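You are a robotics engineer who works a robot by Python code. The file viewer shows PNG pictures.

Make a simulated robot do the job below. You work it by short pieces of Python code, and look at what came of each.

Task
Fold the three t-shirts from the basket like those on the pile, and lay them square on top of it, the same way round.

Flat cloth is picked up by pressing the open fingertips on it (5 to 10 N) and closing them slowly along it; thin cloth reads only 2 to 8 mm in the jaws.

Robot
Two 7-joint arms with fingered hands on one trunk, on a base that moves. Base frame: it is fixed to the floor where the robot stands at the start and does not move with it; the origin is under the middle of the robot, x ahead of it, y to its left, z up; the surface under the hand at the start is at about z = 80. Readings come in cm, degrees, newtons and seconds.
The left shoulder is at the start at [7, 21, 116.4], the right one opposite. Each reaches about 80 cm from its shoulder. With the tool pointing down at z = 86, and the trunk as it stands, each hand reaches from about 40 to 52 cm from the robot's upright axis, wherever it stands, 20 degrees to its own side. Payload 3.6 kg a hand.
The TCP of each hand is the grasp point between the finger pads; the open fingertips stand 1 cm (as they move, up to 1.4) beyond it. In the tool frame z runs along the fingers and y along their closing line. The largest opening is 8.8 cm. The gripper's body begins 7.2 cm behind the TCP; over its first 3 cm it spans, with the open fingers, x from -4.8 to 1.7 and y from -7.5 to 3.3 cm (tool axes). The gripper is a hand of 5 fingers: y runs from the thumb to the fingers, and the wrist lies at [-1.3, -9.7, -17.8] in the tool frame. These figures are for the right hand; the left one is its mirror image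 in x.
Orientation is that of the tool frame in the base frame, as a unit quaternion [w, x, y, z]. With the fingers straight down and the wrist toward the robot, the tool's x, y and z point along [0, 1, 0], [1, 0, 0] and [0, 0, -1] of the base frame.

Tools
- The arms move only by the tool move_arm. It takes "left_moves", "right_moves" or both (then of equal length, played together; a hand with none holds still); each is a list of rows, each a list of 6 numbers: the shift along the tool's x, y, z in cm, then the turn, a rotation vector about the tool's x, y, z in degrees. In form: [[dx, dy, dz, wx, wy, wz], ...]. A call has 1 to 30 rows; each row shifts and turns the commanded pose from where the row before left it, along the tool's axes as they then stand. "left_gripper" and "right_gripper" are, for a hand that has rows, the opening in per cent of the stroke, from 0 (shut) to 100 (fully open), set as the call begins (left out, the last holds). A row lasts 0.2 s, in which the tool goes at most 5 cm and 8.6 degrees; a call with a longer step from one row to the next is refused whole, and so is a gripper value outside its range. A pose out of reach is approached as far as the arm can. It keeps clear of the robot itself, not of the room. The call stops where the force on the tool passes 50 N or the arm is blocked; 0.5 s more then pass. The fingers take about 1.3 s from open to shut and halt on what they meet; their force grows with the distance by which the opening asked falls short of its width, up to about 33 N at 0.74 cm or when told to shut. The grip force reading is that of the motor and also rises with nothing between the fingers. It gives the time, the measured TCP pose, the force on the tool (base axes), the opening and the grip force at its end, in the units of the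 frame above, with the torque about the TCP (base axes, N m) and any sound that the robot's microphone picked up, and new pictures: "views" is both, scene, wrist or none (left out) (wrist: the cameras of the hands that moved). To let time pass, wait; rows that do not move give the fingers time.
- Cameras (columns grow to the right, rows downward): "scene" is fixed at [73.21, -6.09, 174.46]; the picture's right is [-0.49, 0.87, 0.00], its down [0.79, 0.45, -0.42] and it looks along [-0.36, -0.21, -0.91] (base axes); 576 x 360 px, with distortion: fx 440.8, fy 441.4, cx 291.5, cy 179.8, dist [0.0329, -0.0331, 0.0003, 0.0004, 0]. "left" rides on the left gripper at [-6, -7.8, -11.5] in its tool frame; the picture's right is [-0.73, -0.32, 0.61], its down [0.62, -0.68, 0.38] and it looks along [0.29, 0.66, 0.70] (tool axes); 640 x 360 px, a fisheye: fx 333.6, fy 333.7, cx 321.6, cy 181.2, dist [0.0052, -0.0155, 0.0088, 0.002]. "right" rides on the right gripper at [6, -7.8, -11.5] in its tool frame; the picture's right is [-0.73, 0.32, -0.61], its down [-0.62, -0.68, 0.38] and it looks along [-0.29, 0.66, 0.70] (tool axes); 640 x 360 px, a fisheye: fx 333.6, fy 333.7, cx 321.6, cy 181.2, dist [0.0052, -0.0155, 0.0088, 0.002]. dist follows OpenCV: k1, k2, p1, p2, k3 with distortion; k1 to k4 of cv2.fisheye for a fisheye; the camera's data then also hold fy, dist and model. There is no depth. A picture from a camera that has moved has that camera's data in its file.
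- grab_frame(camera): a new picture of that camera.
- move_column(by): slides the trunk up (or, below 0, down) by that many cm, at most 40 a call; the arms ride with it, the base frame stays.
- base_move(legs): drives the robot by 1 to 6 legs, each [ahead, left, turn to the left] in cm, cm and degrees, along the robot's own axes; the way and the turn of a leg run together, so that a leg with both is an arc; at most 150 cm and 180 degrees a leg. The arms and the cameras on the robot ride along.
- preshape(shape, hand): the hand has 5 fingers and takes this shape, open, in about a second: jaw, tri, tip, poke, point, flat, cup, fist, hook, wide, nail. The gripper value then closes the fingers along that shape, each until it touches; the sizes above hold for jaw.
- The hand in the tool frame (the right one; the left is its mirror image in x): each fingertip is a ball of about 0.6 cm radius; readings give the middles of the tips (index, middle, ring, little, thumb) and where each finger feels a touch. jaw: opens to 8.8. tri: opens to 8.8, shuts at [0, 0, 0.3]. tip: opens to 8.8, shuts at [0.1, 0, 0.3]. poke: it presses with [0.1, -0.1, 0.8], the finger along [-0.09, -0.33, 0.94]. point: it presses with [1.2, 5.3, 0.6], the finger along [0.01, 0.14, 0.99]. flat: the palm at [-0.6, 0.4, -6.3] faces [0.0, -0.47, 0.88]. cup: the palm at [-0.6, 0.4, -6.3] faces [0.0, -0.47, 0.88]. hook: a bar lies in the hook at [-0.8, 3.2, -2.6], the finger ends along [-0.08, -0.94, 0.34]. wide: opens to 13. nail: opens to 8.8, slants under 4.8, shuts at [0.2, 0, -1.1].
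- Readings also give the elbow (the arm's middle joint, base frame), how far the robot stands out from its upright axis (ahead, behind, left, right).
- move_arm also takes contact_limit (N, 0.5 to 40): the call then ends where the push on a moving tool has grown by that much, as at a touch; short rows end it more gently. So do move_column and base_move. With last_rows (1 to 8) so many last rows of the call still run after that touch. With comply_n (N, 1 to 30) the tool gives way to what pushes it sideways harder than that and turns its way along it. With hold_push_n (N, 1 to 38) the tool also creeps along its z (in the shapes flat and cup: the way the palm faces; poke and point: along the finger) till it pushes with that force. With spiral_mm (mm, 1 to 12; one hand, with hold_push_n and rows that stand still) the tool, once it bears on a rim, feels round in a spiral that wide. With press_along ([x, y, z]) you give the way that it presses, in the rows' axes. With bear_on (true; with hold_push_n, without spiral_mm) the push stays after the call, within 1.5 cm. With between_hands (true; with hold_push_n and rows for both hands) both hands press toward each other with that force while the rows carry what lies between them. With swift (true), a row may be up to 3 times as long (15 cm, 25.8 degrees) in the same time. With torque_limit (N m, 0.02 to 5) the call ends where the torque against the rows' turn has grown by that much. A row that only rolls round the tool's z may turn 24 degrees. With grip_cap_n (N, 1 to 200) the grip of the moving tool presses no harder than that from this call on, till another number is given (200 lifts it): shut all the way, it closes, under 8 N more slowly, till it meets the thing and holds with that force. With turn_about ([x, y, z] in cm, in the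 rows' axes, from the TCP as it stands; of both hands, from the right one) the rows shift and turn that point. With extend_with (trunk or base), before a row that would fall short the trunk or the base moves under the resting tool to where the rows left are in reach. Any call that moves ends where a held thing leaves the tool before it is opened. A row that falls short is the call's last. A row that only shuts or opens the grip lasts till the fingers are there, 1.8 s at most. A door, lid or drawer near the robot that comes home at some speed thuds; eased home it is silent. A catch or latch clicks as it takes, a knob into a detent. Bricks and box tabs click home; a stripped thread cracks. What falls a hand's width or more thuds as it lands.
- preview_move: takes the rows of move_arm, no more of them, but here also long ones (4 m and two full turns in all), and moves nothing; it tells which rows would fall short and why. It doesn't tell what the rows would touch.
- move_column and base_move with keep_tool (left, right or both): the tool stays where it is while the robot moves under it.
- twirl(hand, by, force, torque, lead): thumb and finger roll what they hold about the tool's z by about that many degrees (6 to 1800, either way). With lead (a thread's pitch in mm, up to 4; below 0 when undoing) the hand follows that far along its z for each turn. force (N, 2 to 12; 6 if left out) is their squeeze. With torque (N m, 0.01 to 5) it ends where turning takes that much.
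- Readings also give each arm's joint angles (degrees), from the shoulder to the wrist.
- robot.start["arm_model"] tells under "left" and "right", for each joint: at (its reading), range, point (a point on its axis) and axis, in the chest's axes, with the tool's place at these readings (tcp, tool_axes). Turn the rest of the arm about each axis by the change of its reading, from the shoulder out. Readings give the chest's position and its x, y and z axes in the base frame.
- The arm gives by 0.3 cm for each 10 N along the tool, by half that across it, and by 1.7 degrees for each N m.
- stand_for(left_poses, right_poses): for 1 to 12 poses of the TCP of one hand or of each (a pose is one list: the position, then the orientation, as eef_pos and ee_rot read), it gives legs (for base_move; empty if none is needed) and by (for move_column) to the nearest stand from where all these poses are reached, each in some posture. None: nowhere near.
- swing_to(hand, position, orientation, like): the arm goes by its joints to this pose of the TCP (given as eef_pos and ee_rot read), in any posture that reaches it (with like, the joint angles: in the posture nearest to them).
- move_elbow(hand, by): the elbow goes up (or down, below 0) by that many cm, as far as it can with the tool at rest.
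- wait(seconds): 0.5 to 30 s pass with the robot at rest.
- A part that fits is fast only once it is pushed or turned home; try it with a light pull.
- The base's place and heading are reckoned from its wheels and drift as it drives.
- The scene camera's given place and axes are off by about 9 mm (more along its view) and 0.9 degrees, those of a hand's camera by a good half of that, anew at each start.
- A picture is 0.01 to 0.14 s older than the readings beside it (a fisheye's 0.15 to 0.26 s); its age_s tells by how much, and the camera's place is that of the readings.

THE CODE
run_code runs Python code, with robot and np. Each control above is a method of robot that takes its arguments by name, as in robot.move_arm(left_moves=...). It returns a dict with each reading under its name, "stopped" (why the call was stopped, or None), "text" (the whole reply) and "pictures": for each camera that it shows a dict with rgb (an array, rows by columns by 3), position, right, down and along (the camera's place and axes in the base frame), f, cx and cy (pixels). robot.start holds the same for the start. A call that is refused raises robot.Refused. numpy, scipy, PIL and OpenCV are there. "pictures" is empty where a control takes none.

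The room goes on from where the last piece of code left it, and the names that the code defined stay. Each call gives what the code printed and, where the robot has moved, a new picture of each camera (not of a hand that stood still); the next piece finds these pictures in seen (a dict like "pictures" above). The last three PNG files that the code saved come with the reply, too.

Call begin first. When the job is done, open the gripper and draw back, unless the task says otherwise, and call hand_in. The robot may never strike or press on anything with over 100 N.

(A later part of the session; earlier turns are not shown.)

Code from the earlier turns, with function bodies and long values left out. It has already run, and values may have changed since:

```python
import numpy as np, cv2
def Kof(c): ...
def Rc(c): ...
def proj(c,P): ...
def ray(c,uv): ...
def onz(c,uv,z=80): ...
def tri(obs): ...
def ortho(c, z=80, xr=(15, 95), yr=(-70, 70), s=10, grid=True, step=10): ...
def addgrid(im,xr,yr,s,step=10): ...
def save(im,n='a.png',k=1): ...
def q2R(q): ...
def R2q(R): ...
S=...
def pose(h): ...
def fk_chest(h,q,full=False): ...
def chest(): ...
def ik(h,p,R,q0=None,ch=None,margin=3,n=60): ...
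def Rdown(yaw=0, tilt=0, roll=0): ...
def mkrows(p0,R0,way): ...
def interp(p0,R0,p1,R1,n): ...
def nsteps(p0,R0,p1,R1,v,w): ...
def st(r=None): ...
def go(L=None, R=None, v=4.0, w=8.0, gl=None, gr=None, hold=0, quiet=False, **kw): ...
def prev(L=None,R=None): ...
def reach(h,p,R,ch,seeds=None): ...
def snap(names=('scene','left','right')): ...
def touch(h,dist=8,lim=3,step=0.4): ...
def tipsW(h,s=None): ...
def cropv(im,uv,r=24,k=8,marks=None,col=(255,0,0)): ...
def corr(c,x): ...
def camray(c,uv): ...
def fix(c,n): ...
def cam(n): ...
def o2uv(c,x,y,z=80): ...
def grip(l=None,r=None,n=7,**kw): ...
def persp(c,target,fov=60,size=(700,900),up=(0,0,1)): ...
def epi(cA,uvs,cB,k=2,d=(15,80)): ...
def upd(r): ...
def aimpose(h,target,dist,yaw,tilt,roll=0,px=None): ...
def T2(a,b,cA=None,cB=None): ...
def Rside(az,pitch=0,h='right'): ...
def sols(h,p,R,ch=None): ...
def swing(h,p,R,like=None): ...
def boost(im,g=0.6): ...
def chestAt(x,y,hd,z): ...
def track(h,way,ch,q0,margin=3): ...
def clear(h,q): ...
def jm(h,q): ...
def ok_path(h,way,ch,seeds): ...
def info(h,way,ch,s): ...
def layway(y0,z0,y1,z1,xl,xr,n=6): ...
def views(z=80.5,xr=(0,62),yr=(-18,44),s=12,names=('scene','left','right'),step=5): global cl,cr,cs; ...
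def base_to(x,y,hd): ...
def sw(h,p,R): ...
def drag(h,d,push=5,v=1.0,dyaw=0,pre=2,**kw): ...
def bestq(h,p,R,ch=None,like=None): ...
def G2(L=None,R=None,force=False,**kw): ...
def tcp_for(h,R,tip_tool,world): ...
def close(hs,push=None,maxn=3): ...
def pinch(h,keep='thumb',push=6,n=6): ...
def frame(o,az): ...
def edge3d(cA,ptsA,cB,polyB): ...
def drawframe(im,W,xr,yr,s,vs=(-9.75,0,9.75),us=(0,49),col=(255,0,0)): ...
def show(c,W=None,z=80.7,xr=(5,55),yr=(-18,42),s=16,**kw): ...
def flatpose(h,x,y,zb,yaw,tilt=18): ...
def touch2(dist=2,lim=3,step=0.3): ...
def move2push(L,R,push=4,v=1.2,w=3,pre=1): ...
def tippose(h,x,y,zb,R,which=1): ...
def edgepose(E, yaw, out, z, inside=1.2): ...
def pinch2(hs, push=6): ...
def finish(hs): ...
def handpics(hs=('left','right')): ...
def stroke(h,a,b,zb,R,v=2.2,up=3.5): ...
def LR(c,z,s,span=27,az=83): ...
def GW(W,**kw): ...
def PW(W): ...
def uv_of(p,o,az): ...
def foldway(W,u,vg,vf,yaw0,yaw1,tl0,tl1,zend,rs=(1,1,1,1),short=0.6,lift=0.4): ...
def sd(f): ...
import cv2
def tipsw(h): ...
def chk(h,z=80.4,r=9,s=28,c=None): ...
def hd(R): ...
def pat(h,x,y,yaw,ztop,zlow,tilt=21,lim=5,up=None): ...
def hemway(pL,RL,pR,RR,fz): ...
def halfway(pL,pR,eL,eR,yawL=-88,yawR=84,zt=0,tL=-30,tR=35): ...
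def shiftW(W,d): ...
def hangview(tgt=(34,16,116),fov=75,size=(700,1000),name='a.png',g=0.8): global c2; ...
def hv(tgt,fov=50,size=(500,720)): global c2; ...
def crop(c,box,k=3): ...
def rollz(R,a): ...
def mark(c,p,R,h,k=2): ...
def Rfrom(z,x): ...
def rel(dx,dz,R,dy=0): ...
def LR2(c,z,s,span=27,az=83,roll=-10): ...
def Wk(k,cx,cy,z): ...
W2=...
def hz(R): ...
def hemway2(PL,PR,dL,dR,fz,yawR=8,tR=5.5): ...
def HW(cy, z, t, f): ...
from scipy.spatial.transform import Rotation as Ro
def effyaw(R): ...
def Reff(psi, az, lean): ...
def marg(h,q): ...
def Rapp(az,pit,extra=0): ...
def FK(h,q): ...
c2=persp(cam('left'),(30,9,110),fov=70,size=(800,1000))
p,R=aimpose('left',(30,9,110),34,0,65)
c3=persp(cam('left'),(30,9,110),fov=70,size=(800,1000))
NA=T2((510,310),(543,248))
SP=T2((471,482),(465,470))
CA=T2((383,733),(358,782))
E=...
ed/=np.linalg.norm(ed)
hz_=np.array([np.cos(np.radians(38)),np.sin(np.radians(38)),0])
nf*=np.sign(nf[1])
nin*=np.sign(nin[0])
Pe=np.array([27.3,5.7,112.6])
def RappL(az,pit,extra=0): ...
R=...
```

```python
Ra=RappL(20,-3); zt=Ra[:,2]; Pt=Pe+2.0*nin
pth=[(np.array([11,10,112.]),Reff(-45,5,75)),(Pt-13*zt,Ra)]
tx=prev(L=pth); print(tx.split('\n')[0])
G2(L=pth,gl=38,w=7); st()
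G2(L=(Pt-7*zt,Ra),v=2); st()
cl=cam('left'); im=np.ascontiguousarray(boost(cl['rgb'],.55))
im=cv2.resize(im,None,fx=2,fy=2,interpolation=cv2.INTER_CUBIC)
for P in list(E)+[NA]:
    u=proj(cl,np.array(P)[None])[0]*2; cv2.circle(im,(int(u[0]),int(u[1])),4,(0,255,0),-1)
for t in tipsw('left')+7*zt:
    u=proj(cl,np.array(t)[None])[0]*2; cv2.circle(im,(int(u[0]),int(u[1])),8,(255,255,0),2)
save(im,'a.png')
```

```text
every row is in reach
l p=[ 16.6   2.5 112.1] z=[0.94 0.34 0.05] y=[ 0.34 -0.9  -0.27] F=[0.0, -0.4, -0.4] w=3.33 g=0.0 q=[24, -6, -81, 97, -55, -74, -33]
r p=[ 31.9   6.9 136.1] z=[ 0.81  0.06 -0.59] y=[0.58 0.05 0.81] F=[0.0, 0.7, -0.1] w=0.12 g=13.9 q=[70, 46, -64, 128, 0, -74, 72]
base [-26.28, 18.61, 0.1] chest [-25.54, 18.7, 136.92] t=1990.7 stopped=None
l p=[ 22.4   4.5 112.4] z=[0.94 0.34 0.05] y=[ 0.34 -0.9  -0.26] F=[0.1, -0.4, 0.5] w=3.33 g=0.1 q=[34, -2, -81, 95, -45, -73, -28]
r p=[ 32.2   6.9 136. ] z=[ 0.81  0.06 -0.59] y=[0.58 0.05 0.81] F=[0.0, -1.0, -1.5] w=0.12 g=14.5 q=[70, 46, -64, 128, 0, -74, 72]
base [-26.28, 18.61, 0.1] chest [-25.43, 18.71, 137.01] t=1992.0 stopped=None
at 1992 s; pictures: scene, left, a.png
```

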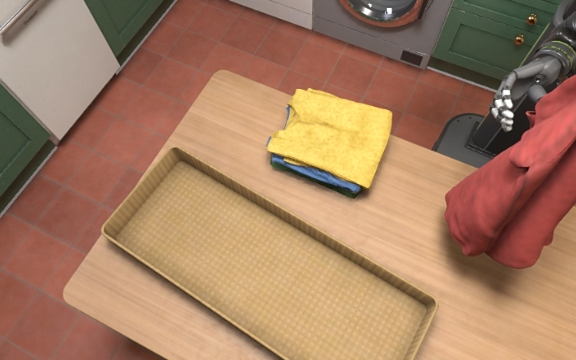

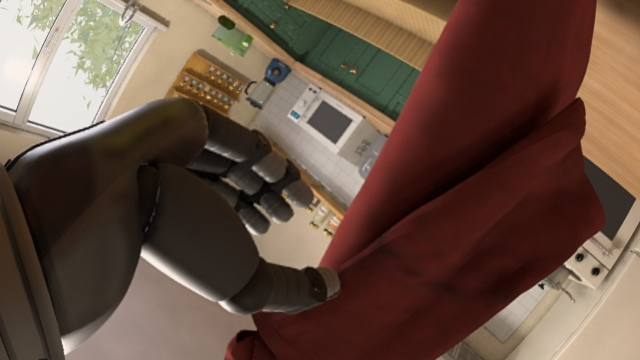

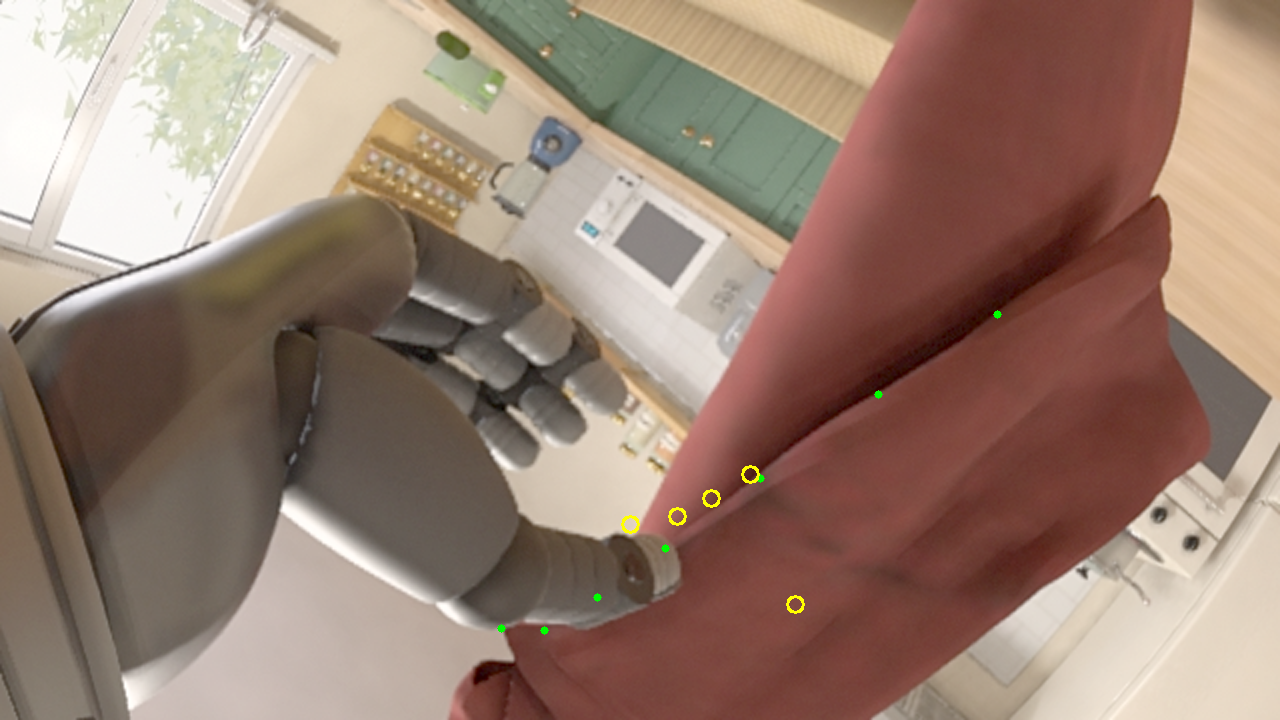

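```python
Pt=Pt-0.6*ed
G2(L=[(Pt-3*zt,Ra)],v=1.2); a=cam('left')['rgb'][100:,180:560]
G2(L=[(Pt,Ra)],v=0.8); st(); b=cam('left')['rgb'][100:,180:560]
save(boost(np.hstack([a,b]),.5),'a.png',2.1)
```

```text
l p=[ 29.    6.8 113.2] z=[0.94 0.34 0.05] y=[ 0.34 -0.9  -0.26] F=[-0.2, 0.3, 0.4] w=3.33 g=0.0 q=[37, 0, -73, 91, -41, -64, -29]
r p=[ 32.2   6.9 136. ] z=[ 0.81  0.06 -0.59] y=[0.58 0.05 0.81] F=[-0.3, 0.1, 0.0] w=0.12 g=14.0 q=[70, 46, -64, 128, 0, -74, 72]
base [-26.28, 18.61, 0.1] chest [-25.44, 18.71, 136.96] t=1995.0 stopped=None
at 1995 s; pictures: scene, left, a.png
```

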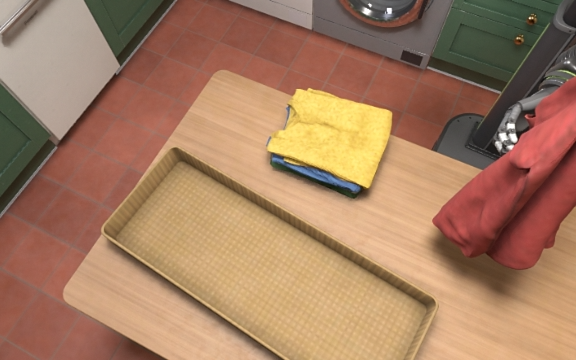

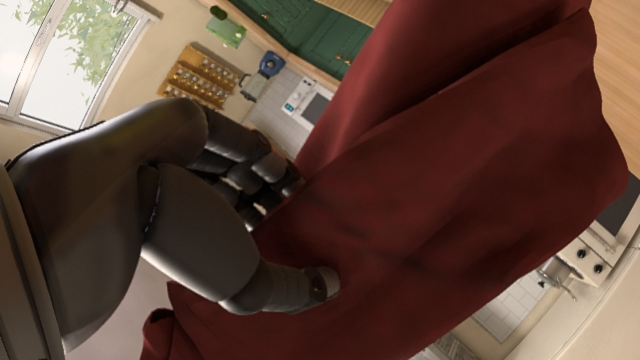

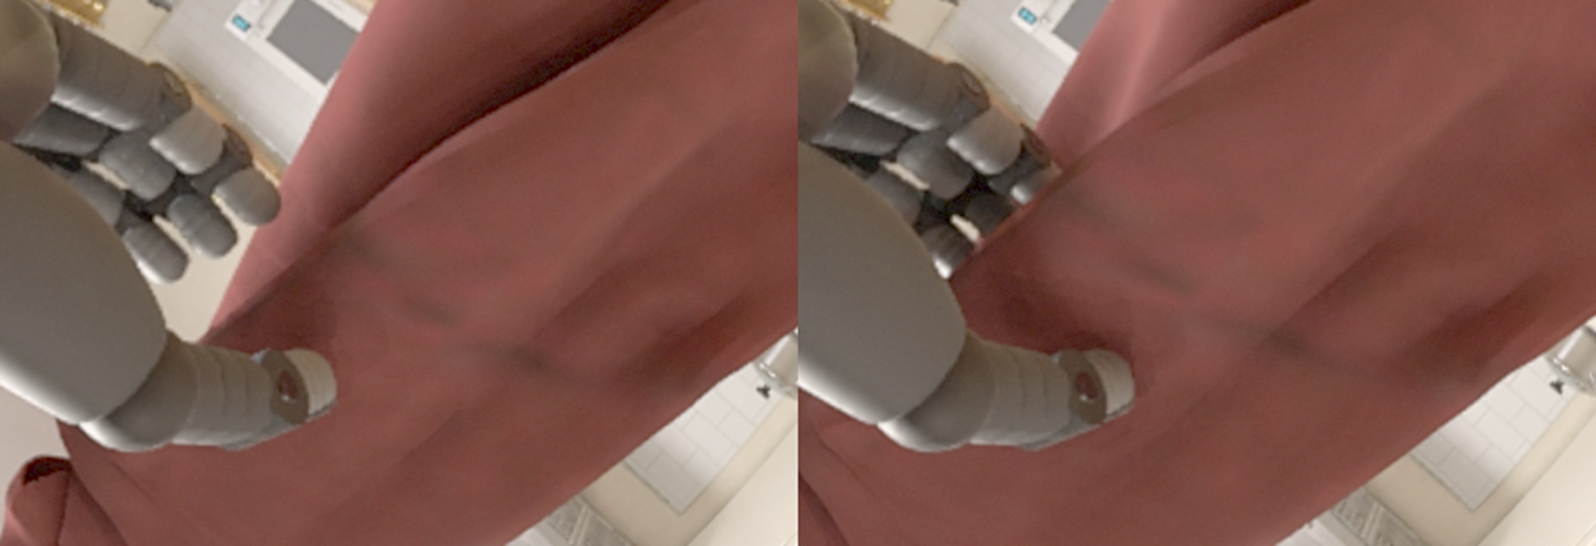

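```python
upd(robot.move_arm(left_moves=[[0.]*6]*4,left_gripper=15,grip_cap_n=14))
upd(robot.move_arm(left_moves=[[0.]*6]*4,left_gripper=0,grip_cap_n=14)); st()
a=cam('left')['rgb'][100:,180:560]
G2(L=(Pt-5*zt+np.array([0,1,1.5]),Ra),v=1.5); st()
b=cam('left')['rgb'][100:,180:560]
save(boost(np.hstack([a,b]),.5),'a.png',2.1)
```

```text
l p=[ 29.    6.9 113.2] z=[0.94 0.34 0.05] y=[ 0.34 -0.9  -0.26] F=[0.0, -0.5, -0.2] w=0.57 g=13.8 q=[37, 0, -73, 91, -41, -64, -29]
r p=[ 32.2   6.9 136. ] z=[ 0.81  0.06 -0.59] y=[0.58 0.05 0.81] F=[0.2, -0.2, -0.7] w=0.12 g=14.3 q=[70, 46, -64, 128, 0, -74, 72]
base [-26.28, 18.61, 0.1] chest [-25.43, 18.71, 136.96] t=1998.5 stopped=None
l p=[ 24.1   5.9 114.8] z=[0.94 0.34 0.06] y=[ 0.34 -0.9  -0.26] F=[-0.1, 0.1, 0.6] w=0.52 g=13.7 q=[34, -1, -76, 99, -43, -70, -33]
r p=[ 32.1   6.9 136. ] z=[ 0.81  0.06 -0.59] y=[0.58 0.05 0.81] F=[-0.2, 0.3, -0.8] w=0.12 g=14.2 q=[70, 46, -64, 128, 0, -74, 72]
base [-26.28, 18.61, 0.1] chest [-25.48, 18.7, 136.96] t=2000.2 stopped=None
at 2000 s; pictures: scene, left, a.png
```

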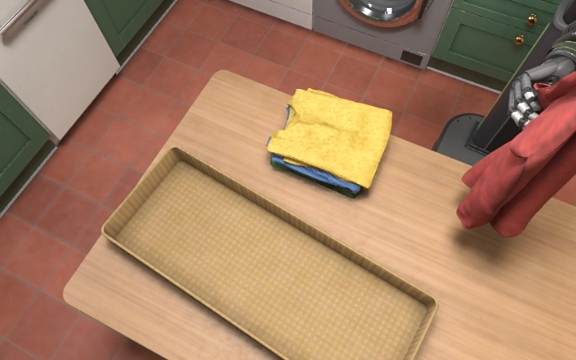

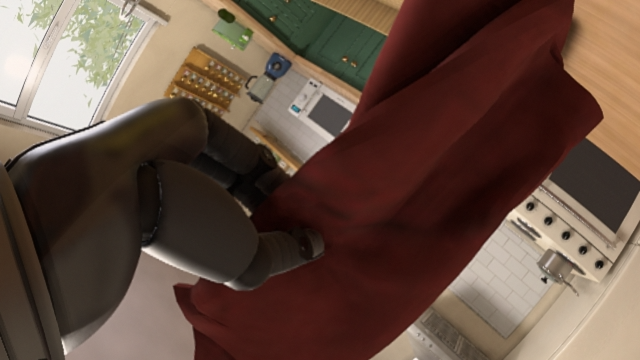

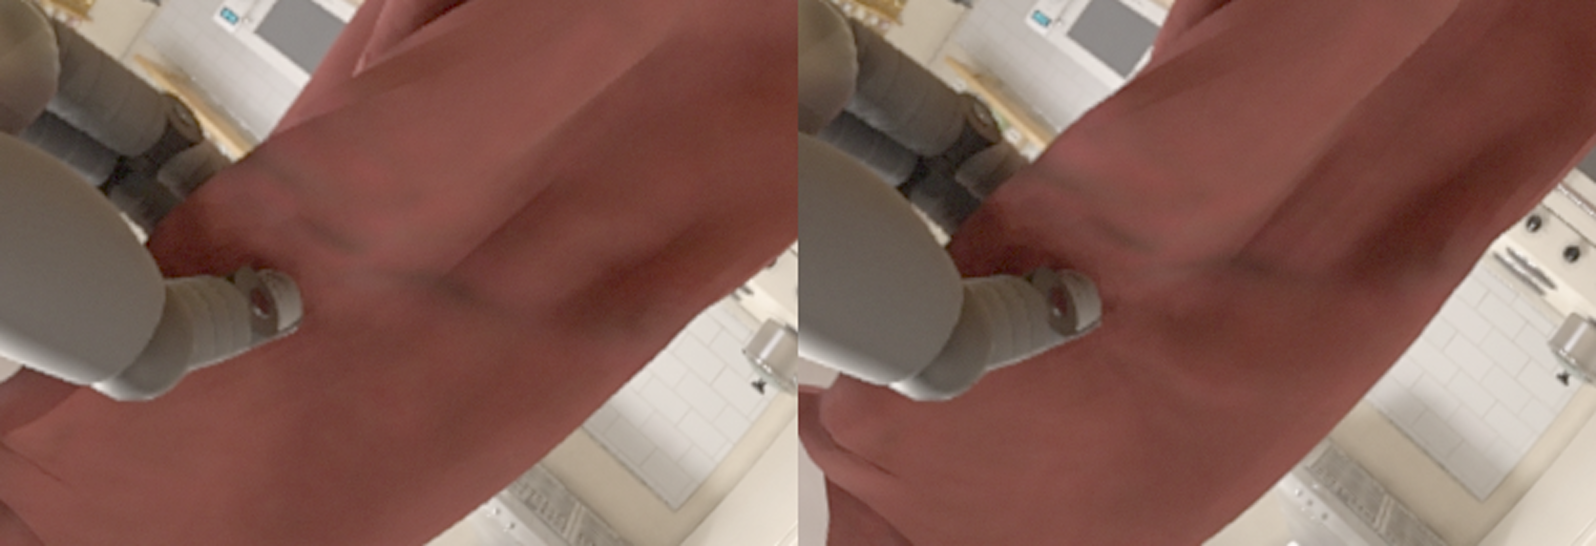

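```python
Lp=[((18,10,121),Reff(-75,-5,80)),((14,14,129),Reff(-88,-40,65)),((12,13,132),Reff(-98,-75,55))]
Rp=[((33,5,135),Rdown(25,48)),((35,3,133),Rdown(48,37)),((36,4,132),Rdown(68,28,-5))]
f=lambda P:[(np.array(a,float),b) for a,b in P]
print(prev(L=f(Lp),R=f(Rp)))
print(S['left_elbow'],S['right_elbow'])
```

```text
every row is in reach
left fingertips at the last pose, as now bent (base frame): [[11.5, 12.2, 132.3], [12.8, 12.5, 132.6], [14.2, 12.8, 132.9], [15.2, 13.6, 134.0], [12.1, 13.2, 131.5]]
right fingertips at the last pose, as now bent (base frame): [[36.0, 5.3, 132.0], [36.9, 4.2, 132.0], [38.1, 3.2, 132.0], [39.1, 2.5, 133.2], [35.8, 4.1, 131.7]]
[-1.3, 36.45, 112.01] [3.6, -22.51, 130.41]
at 2001 s; pictures: scene
```

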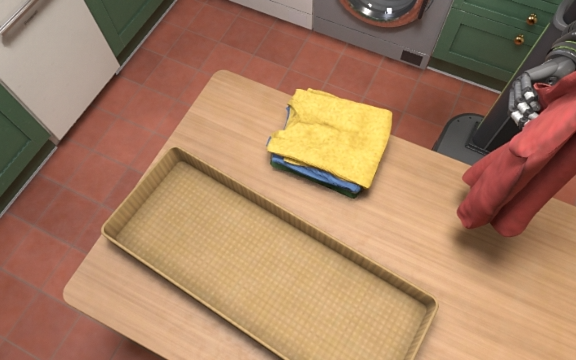

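```python
G2(L=f(Lp),R=f(Rp),v=2.5,w=5); upd(robot.wait(seconds=1)); st()
save(np.vstack([boost(cam('left')['rgb'],.6),boost(cam('right')['rgb'],.6)]),'a.png',1.5)
print(np.linalg.norm(pose('left')[0]-pose('right')[0]))
```

```text
l p=[ 12.1  13.  132. ] z=[ 0.21 -0.79 -0.57] y=[-0.24 -0.61  0.76] F=[2.3, -1.1, -0.7] w=0.28 g=14.1 q=[105, 47, -112, 129, 60, 17, 12]
r p=[ 36.    4.1 132. ] z=[ 0.25  0.4  -0.88] y=[0.33 0.82 0.47] F=[-3.1, 0.6, 0.1] w=0.13 g=13.8 q=[87, 50, -75, 82, 126, -49, -49]
base [-26.28, 18.61, 0.1] chest [-25.37, 18.78, 137.85] t=2008.0 stopped=None
25.46236045617138
at 2008 s; pictures: scene, right, left, a.png
```

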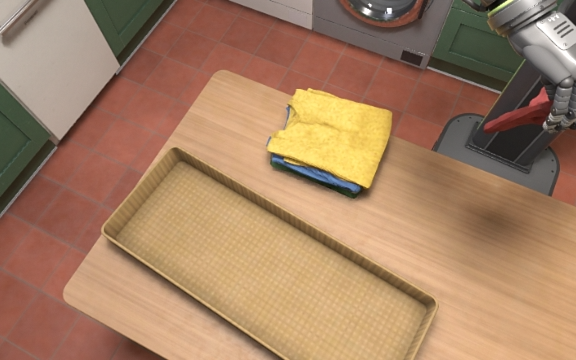

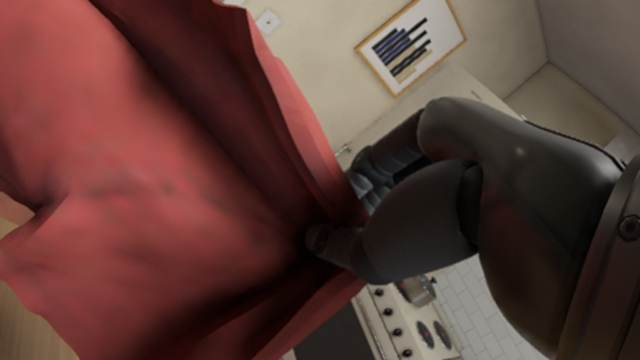

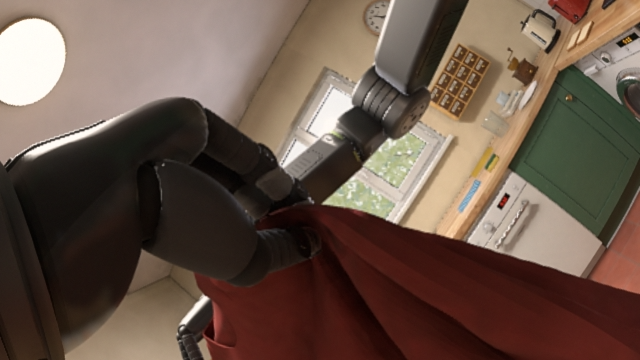

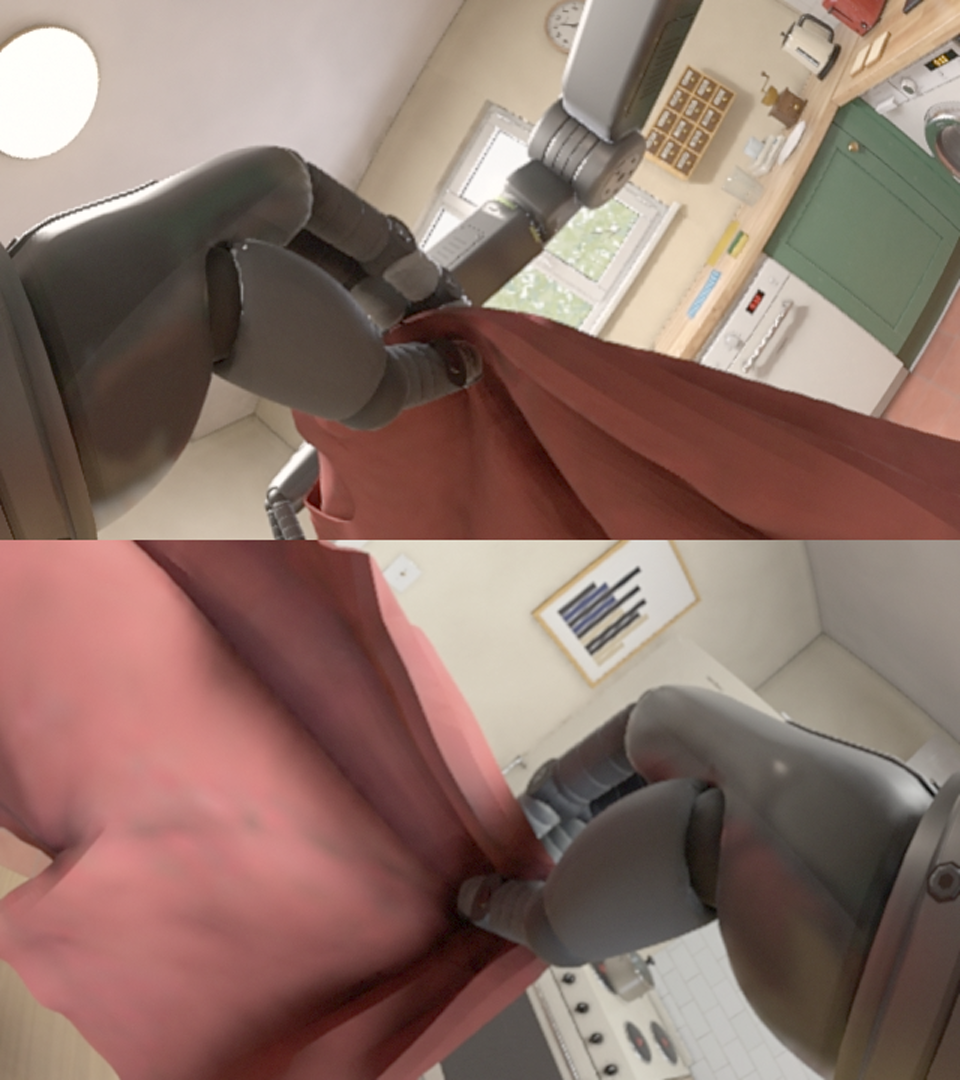

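```python
def respan(LRp,span,dy=0,dx=0):
    (pl,Rl),(pr,Rr)=LRp; c=(pl+pr)/2+np.array([dx,dy,0]); d=(pr-pl)/np.linalg.norm(pr-pl)
    return ((c-d*span/2,Rl),(c+d*span/2,Rr))
W3=[respan(w,24.7,1.2) for w in W2]
L0,R0_=respan(W2[0],24.7,14)
L0=(L0[0]+[0,0,4],L0[1]); R0_=(R0_[0]+[0,0,4],R0_[1])
print(L0[0],R0_[0],prev(L=[L0],R=[R0_]).split('\n')[0])
G2(L=L0,R=R0_,v=2,w=4); st()
x,y,hd=S['robot x, y, heading']
tx,ty,th=-19,15,20
print(x,y,hd)
```

```text
[ 10.28565409   4.82544623 132.        ] [ 34.71434591   1.17455377 132.        ] every row is in reach
l p=[ 10.1   4.8 132. ] z=[-0.1  -0.7  -0.71] y=[-0.1 -0.7  0.7] F=[1.8, -1.5, 0.2] w=0.28 g=14.4 q=[117, 24, -119, 117, 62, 23, 40]
r p=[ 34.7   1.  131.8] z=[ 0.31  0.29 -0.91] y=[0.14 0.93 0.35] F=[-1.4, 0.5, -0.5] w=0.13 g=13.8 q=[87, 51, -72, 81, 124, -59, -61]
base [-26.28, 18.61, 0.1] chest [-25.44, 18.68, 137.46] t=2009.8 stopped=None
-26.28 18.61 0.1
at 2010 s; pictures: scene, right, left
```

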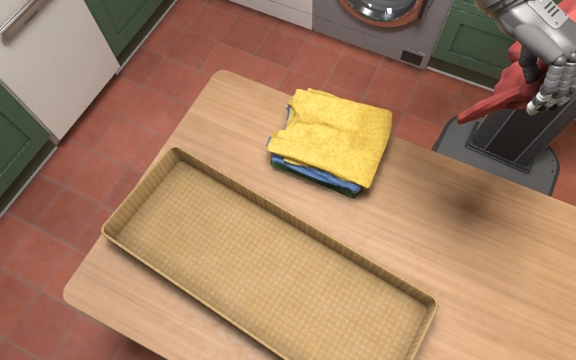

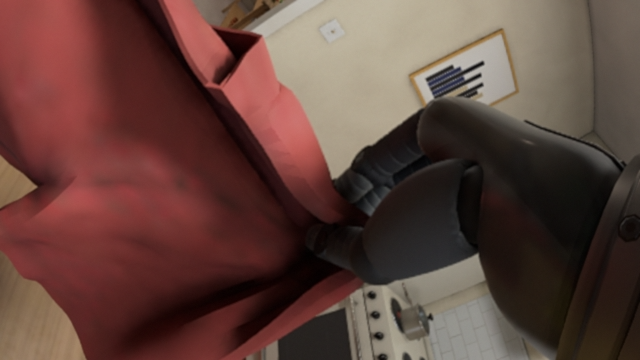

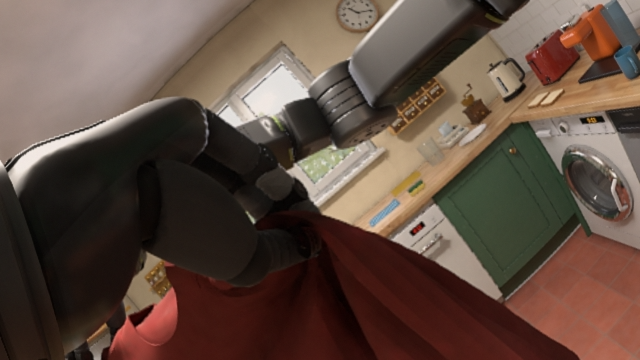

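```python
def leg_to(tx,ty,th):
    x,y,hd=S['robot x, y, heading']; d=np.array([tx-x,ty-y]); dth=np.radians(th-hd)
    a=np.radians(hd)+dth/2; k=1 if abs(dth)<1e-3 else (dth/2)/np.sin(dth/2)
    return [float((d[0]*np.cos(a)+d[1]*np.sin(a))*k),float((-d[0]*np.sin(a)+d[1]*np.cos(a))*k),float(th-hd)]
r=upd(robot.base_move(legs=[leg_to(-21,12,18)],keep_tool='both')); st()
r=upd(robot.move_column(by=-5,keep_tool='both')); st()
print(prev(L=[w[0] for w in W3],R=[w[1] for w in W3]).split('\n')[0:2])
```

```text
l p=[ 10.3   4.8 132. ] z=[-0.1  -0.7  -0.71] y=[-0.1 -0.7  0.7] F=[1.2, -0.3, 0.0] w=0.28 g=14.5 q=[120, 15, -118, 118, 56, 32, 45]
r p=[ 34.7   1.3 131.8] z=[ 0.3   0.29 -0.91] y=[0.13 0.93 0.35] F=[-0.8, 0.2, 1.0] w=0.12 g=14.0 q=[84, 83, -70, 113, 118, -48, -42]
base [-20.79, 12.49, 18.2] chest [-20.05, 12.08, 137.5] t=2016.2 stopped=None
l p=[ 10.4   4.8 132. ] z=[-0.1  -0.7  -0.71] y=[-0.1 -0.7  0.7] F=[2.2, -0.7, -1.3] w=0.28 g=14.2 q=[127, 16, -117, 117, 56, 35, 53]
r p=[ 34.8   1.3 131.9] z=[ 0.3   0.29 -0.91] y=[0.13 0.93 0.35] F=[-1.5, 0.2, 0.5] w=0.12 g=14.4 q=[89, 80, -65, 110, 118, -56, -37]
base [-20.79, 12.5, 18.2] chest [-20.06, 12.1, 132.62] t=2017.9 stopped=None
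['right hand would fall short: row 10 (row 10: the arm is stretched; short by 1.0 cm and 0.0 degrees; the last pose is in reach with the trunk moved by -15.0 cm; with extend_with the robot looks for a place from which the rows are in reach)', 'left fingertips at the last pose, as now bent (base frame): [[16.5, 33.4, 82.4], [18.0, 33.5, 82.3], [19.4, 33.8, 82.5], [20.6, 33.7, 83.5], [17.2, 34.6, 82.3]]']
at 2018 s; pictures: scene
```

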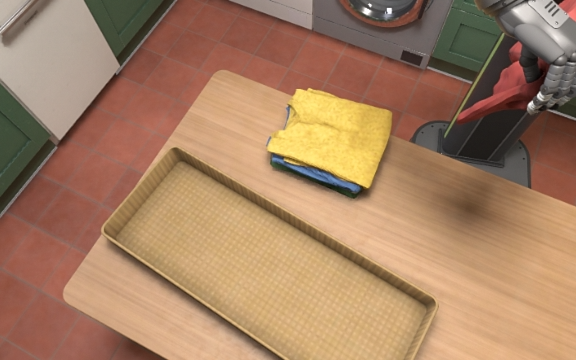

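```python
c=cam('scene'); im=np.ascontiguousarray(cv2.resize(c['rgb'],None,fx=2,fy=2,interpolation=cv2.INTER_CUBIC))
for h in ('left','right'):
    p,_=pose(h)
    for z in (132,120,110,100,88):
        u=proj(c,np.array([[p[0],p[1],z]]))[0]*2; print(h,z,u.round()); cv2.circle(im,(int(u[0]),int(u[1])),5,(0,255,0) if h=='left' else (0,0,255),-1)
save(im,'s.png')
cr=cam('right'); cl=cam('left')
a=persp(cr,(20,3,118),fov=110,size=(800,800)); b=persp(cl,(22,3,118),fov=110,size=(800,800))
save(boost(np.hstack([a['rgb'],b['rgb']]),.6),'a.png')
```

```text
left 132 [1226.  -45.]
left 120 [1129.   83.]
left 110 [1067.  163.]
left 100 [1019.  227.]
left 88 [972. 287.]
right 132 [1059.  202.]
right 120 [977. 303.]
right 110 [928. 364.]
right 100 [891. 410.]
right 88 [856. 454.]
at 2018 s; pictures: s.png, a.png
```

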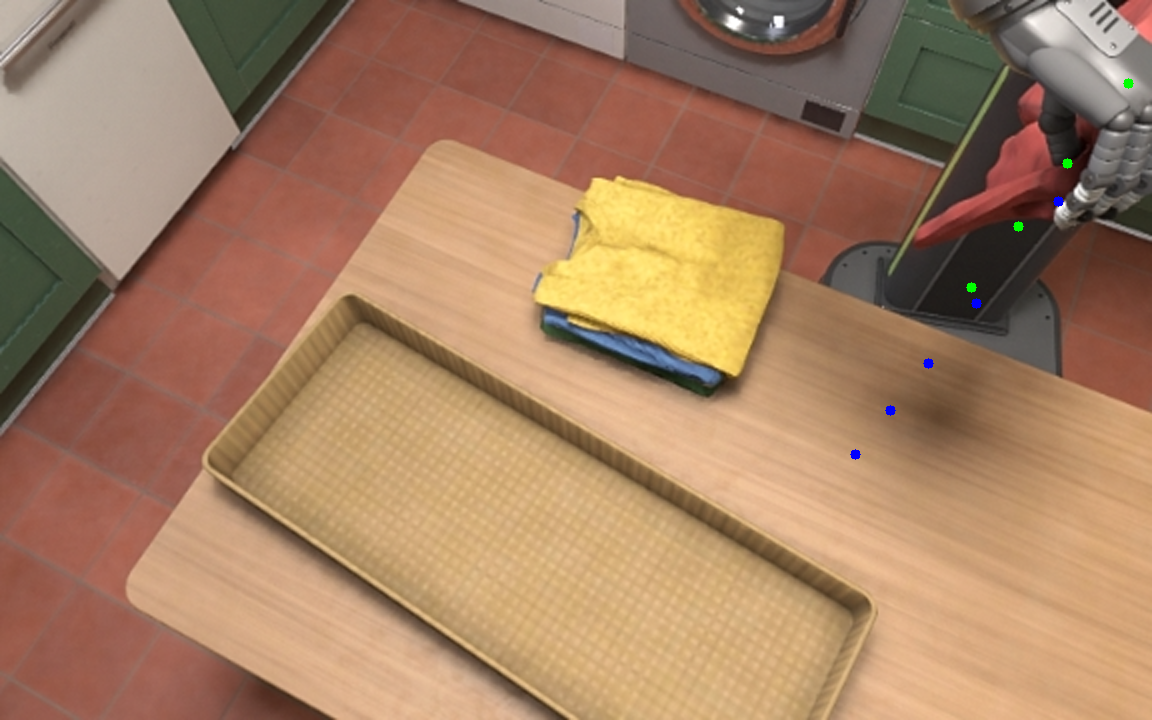

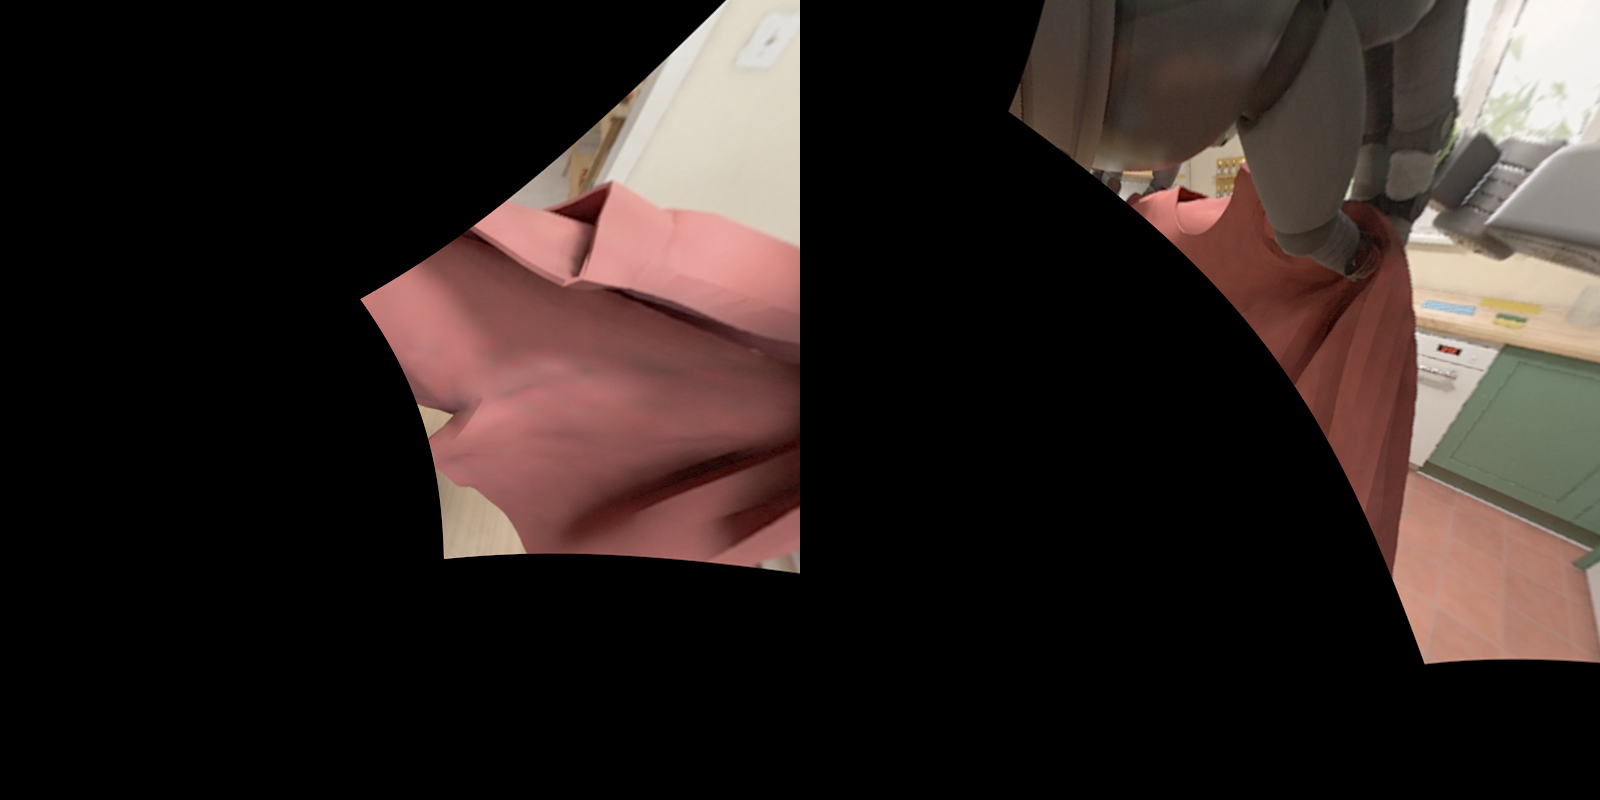

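```python
pl,Rl=pose('left'); pr,Rr=pose('right')
cr=cam('right')
for P in ((14,13,134),(17,17,134),(20,19,134),(20,19,138)):
    print(P,proj(cr,np.array([P],float))[0].round(), prev(L=[(np.array(P,float),Rl)]).split('\n')[0][:80])
```

```text
(14, 13, 134) [ 153. -147.] every row is in reach
(17, 17, 134) [ 199. -109.] every row is in reach
(20, 19, 134) [229. -80.] every row is in reach
(20, 19, 138) [ 273. -110.] every row is in reach
at 2018 s; pictures: scene
```

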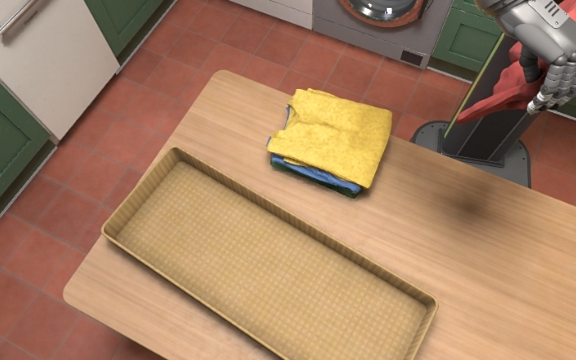

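```python
for P in ((24,20,124),(22,17,118),(26,20,120),(22,14,114),(28,22,126)):
    print(P,round(np.linalg.norm(np.array(P)-pr),1),proj(cr,np.array([P],float))[0].round(), prev(L=[(np.array(P,float),Reff(-75,-35,65))]).split('\n')[0][:80])
```

```text
(24, 20, 124) 23.0 [171.  30.] every row is in reach
(22, 17, 118) 24.6 [103.  68.] every row is in reach
(26, 20, 120) 23.8 [157.  71.] every row is in reach
(22, 14, 114) 25.4 [ 66. 110.] every row is in reach
(28, 22, 126) 22.6 [220.  42.] every row is in reach
at 2018 s; pictures: scene
```

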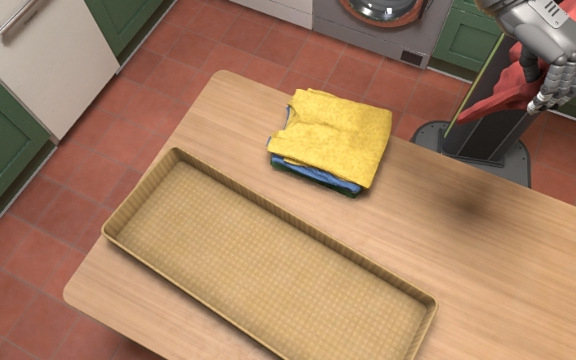

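```python
G2(L=[((16,13,127),Reff(-88,-65,55)),((22,16,120),Reff(-75,-35,65))],v=2.5,w=5); upd(robot.wait(seconds=1)); st()
cr=cam('right'); a=persp(cr,pose('left')[0]+[2,-3,0],fov=55,size=(1000,900)); save(boost(a['rgb'],.6),'a.png')
```

```text
l p=[ 21.9  16.2 120. ] z=[ 0.74 -0.52 -0.42] y=[-0.11 -0.71  0.69] F=[0.1, -0.4, -0.6] w=0.28 g=13.5 q=[50, 38, -69, 125, 45, -8, -20]
r p=[ 34.9   1.3 131.8] z=[ 0.3   0.29 -0.91] y=[0.14 0.93 0.34] F=[0.2, 0.1, -0.8] w=0.13 g=14.0 q=[89, 80, -66, 110, 118, -56, -37]
base [-20.79, 12.5, 18.2] chest [-20.08, 12.16, 132.63] t=2022.1 stopped=None
at 2022 s; pictures: scene, left, a.png
```

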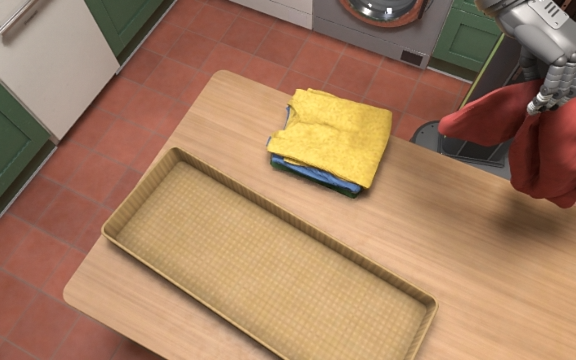

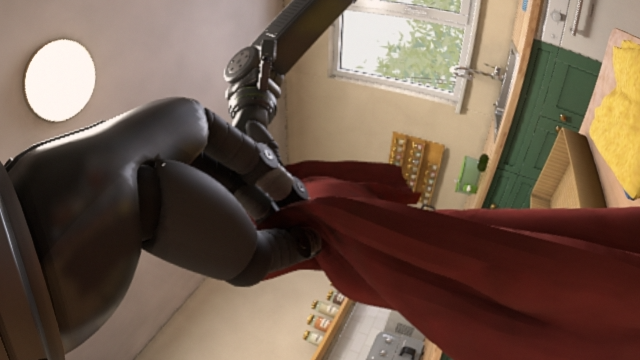

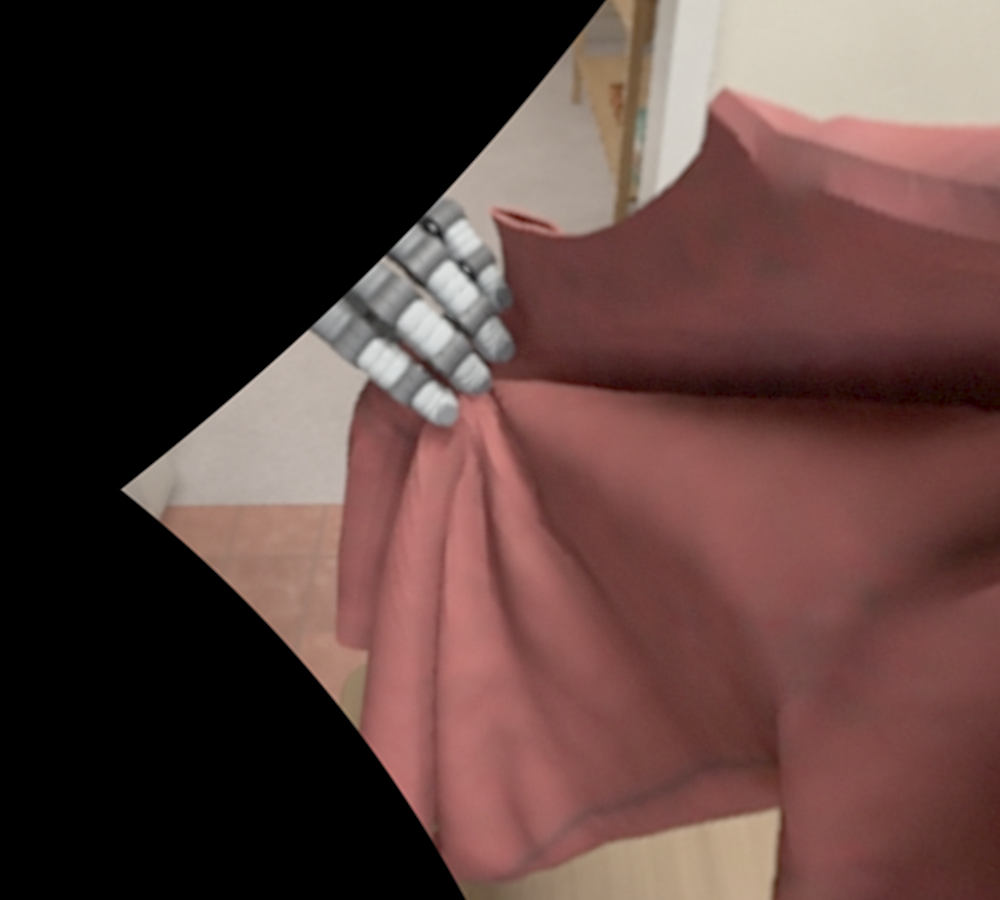

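```python
upd(robot.move_arm(right_moves=[[0.]*6]*2,right_gripper=0,grip_cap_n=25))
upd(robot.move_arm(left_moves=[[0.]*6]*3,left_gripper=0,grip_cap_n=5)); st()
pl,Rl=pose('left'); pr,Rr=pose('right'); d=(pl-pr)/np.linalg.norm(pl-pr)
ims=[]
for D in (25,26.2):
    G2(L=(pr+d*D,Rl),v=0.4,hold=3); print(D,S['left_contact_force'],S['right_contact_force'],S['left_gripper_width'],S['right_gripper_width'],S['left_grasp_force'])
    ims.append(persp(cam('right'),pose('left')[0]+[2,-3,0],fov=45,size=(750,750))['rgb'])
save(boost(np.hstack(ims),.6),'a.png')
```

```text
l p=[ 21.9  16.2 120. ] z=[ 0.74 -0.52 -0.42] y=[-0.11 -0.71  0.69] F=[-0.3, -0.2, -0.1] w=0.24 g=5.0 q=[50, 38, -69, 125, 45, -8, -20]
r p=[ 34.7   1.4 131.7] z=[ 0.3   0.29 -0.91] y=[0.13 0.93 0.34] F=[-0.1, 1.0, 0.1] w=0.00 g=25.5 q=[89, 80, -65, 110, 117, -56, -37]
base [-20.79, 12.5, 18.2] chest [-20.08, 12.17, 132.63] t=2026.3 stopped=None
25 [1.4, -0.8, 0.2] [-0.5, 0.6, -1.5] 0.2 0.0 5.4
26.2 [3.1, -3.2, 1.0] [-1.5, 1.5, -2.7] 0.2 0.0 4.7
at 2030 s; pictures: scene, left, a.png
```

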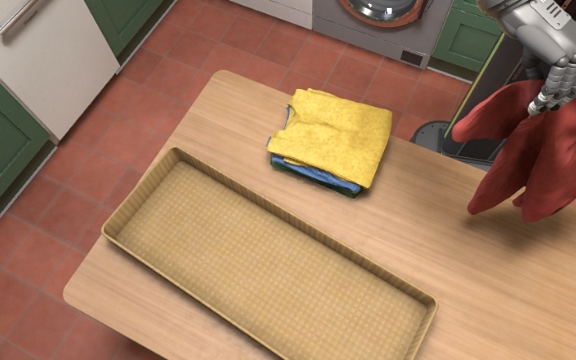

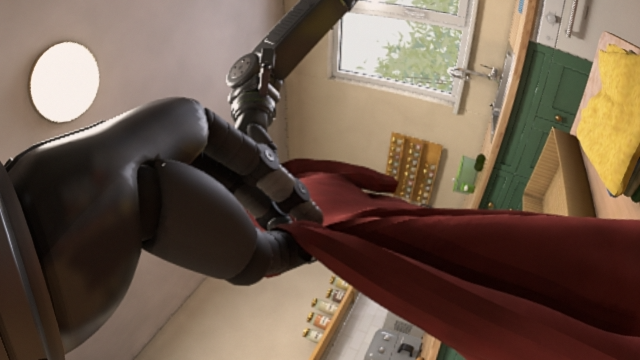

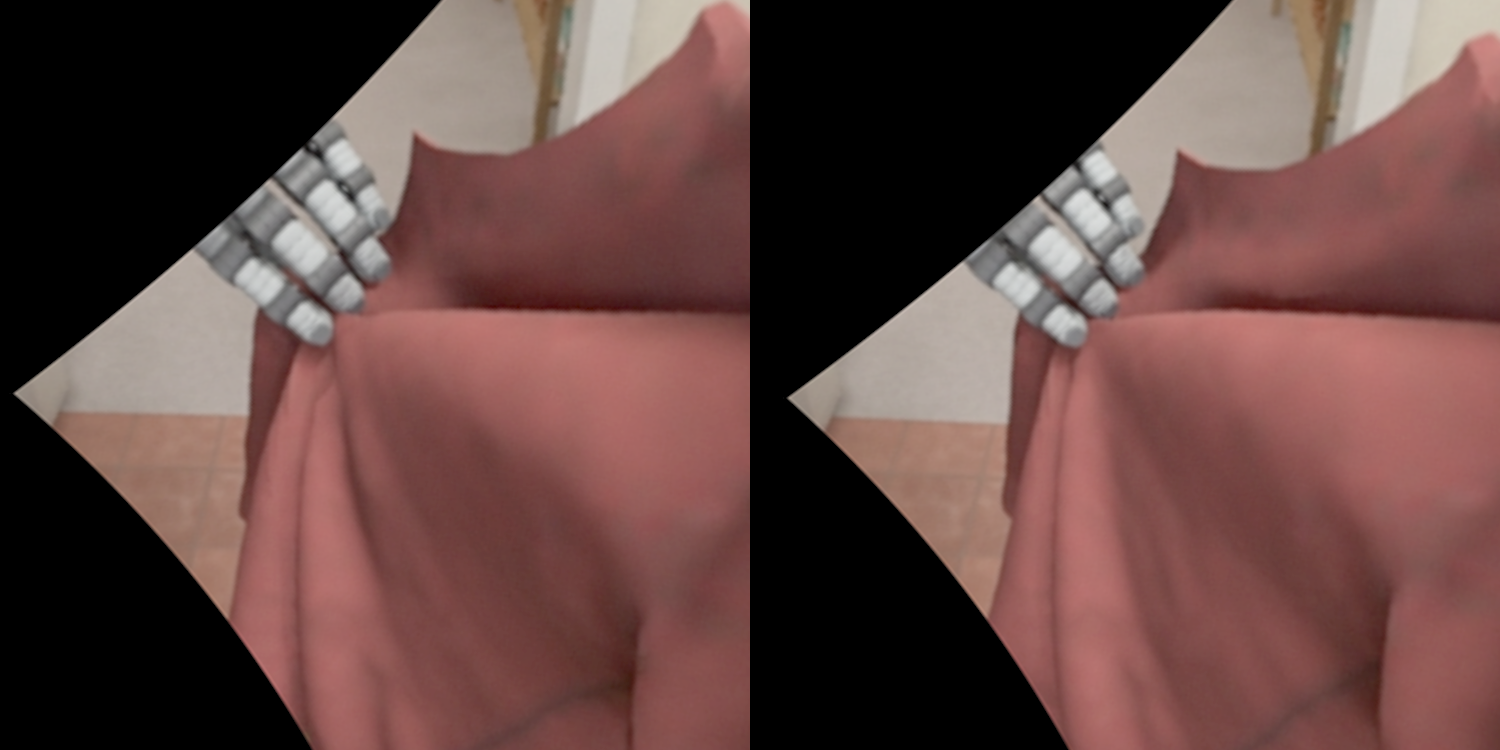

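```python
G2(L=[(pr+d*23,Rl),(np.array([27,8,112.]),Reff(-65,-10,75))],v=2,w=5)
upd(robot.move_arm(right_moves=[[0.]*6]*2,right_gripper=0,grip_cap_n=16))
upd(robot.move_arm(left_moves=[[0.]*6]*5+[[0,0,-1.5,0,0,0]]*6,left_gripper=45,grip_cap_n=14)); st()
r=upd(robot.move_column(by=4.5))
r=upd(robot.base_move(legs=[leg_to(-26.3,16,0)],keep_tool='right')); st()
save(np.vstack([boost(cam('left')['rgb'],.6),boost(cam('right')['rgb'],.6)]),'a.png',1.5)
```

```text
l p=[ 18.3   9.5 114.2] z=[ 0.95 -0.17 -0.26] y=[ 0.01 -0.83  0.55] F=[-0.3, 0.0, 0.1] w=3.88 g=0.0 q=[6, 13, -57, 129, -2, -24, -39]
r p=[ 34.7   1.4 131.8] z=[ 0.3   0.3  -0.91] y=[0.13 0.93 0.35] F=[1.1, 0.5, -1.1] w=0.00 g=16.0 q=[89, 80, -65, 110, 117, -56, -37]
base [-20.79, 12.5, 18.2] chest [-20.25, 12.04, 132.4] t=2040.0 stopped=None
l p=[ 10.1   1.2 118.7] z=[ 0.85 -0.46 -0.26] y=[-0.25 -0.79  0.55] F=[0.1, -0.4, -0.1] w=3.88 g=0.1 q=[5, 13, -57, 129, -2, -23, -39]
r p=[ 34.7   1.6 136.3] z=[ 0.31  0.3  -0.9 ] y=[0.13 0.93 0.35] F=[-0.2, 0.2, -1.2] w=0.00 g=15.5 q=[90, 45, -66, 79, 118, -64, -53]
base [-25.64, 15.81, 0.0] chest [-25.69, 15.51, 137.07] t=2045.1 stopped=None
at 2046 s; pictures: scene, right, left, a.png
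```

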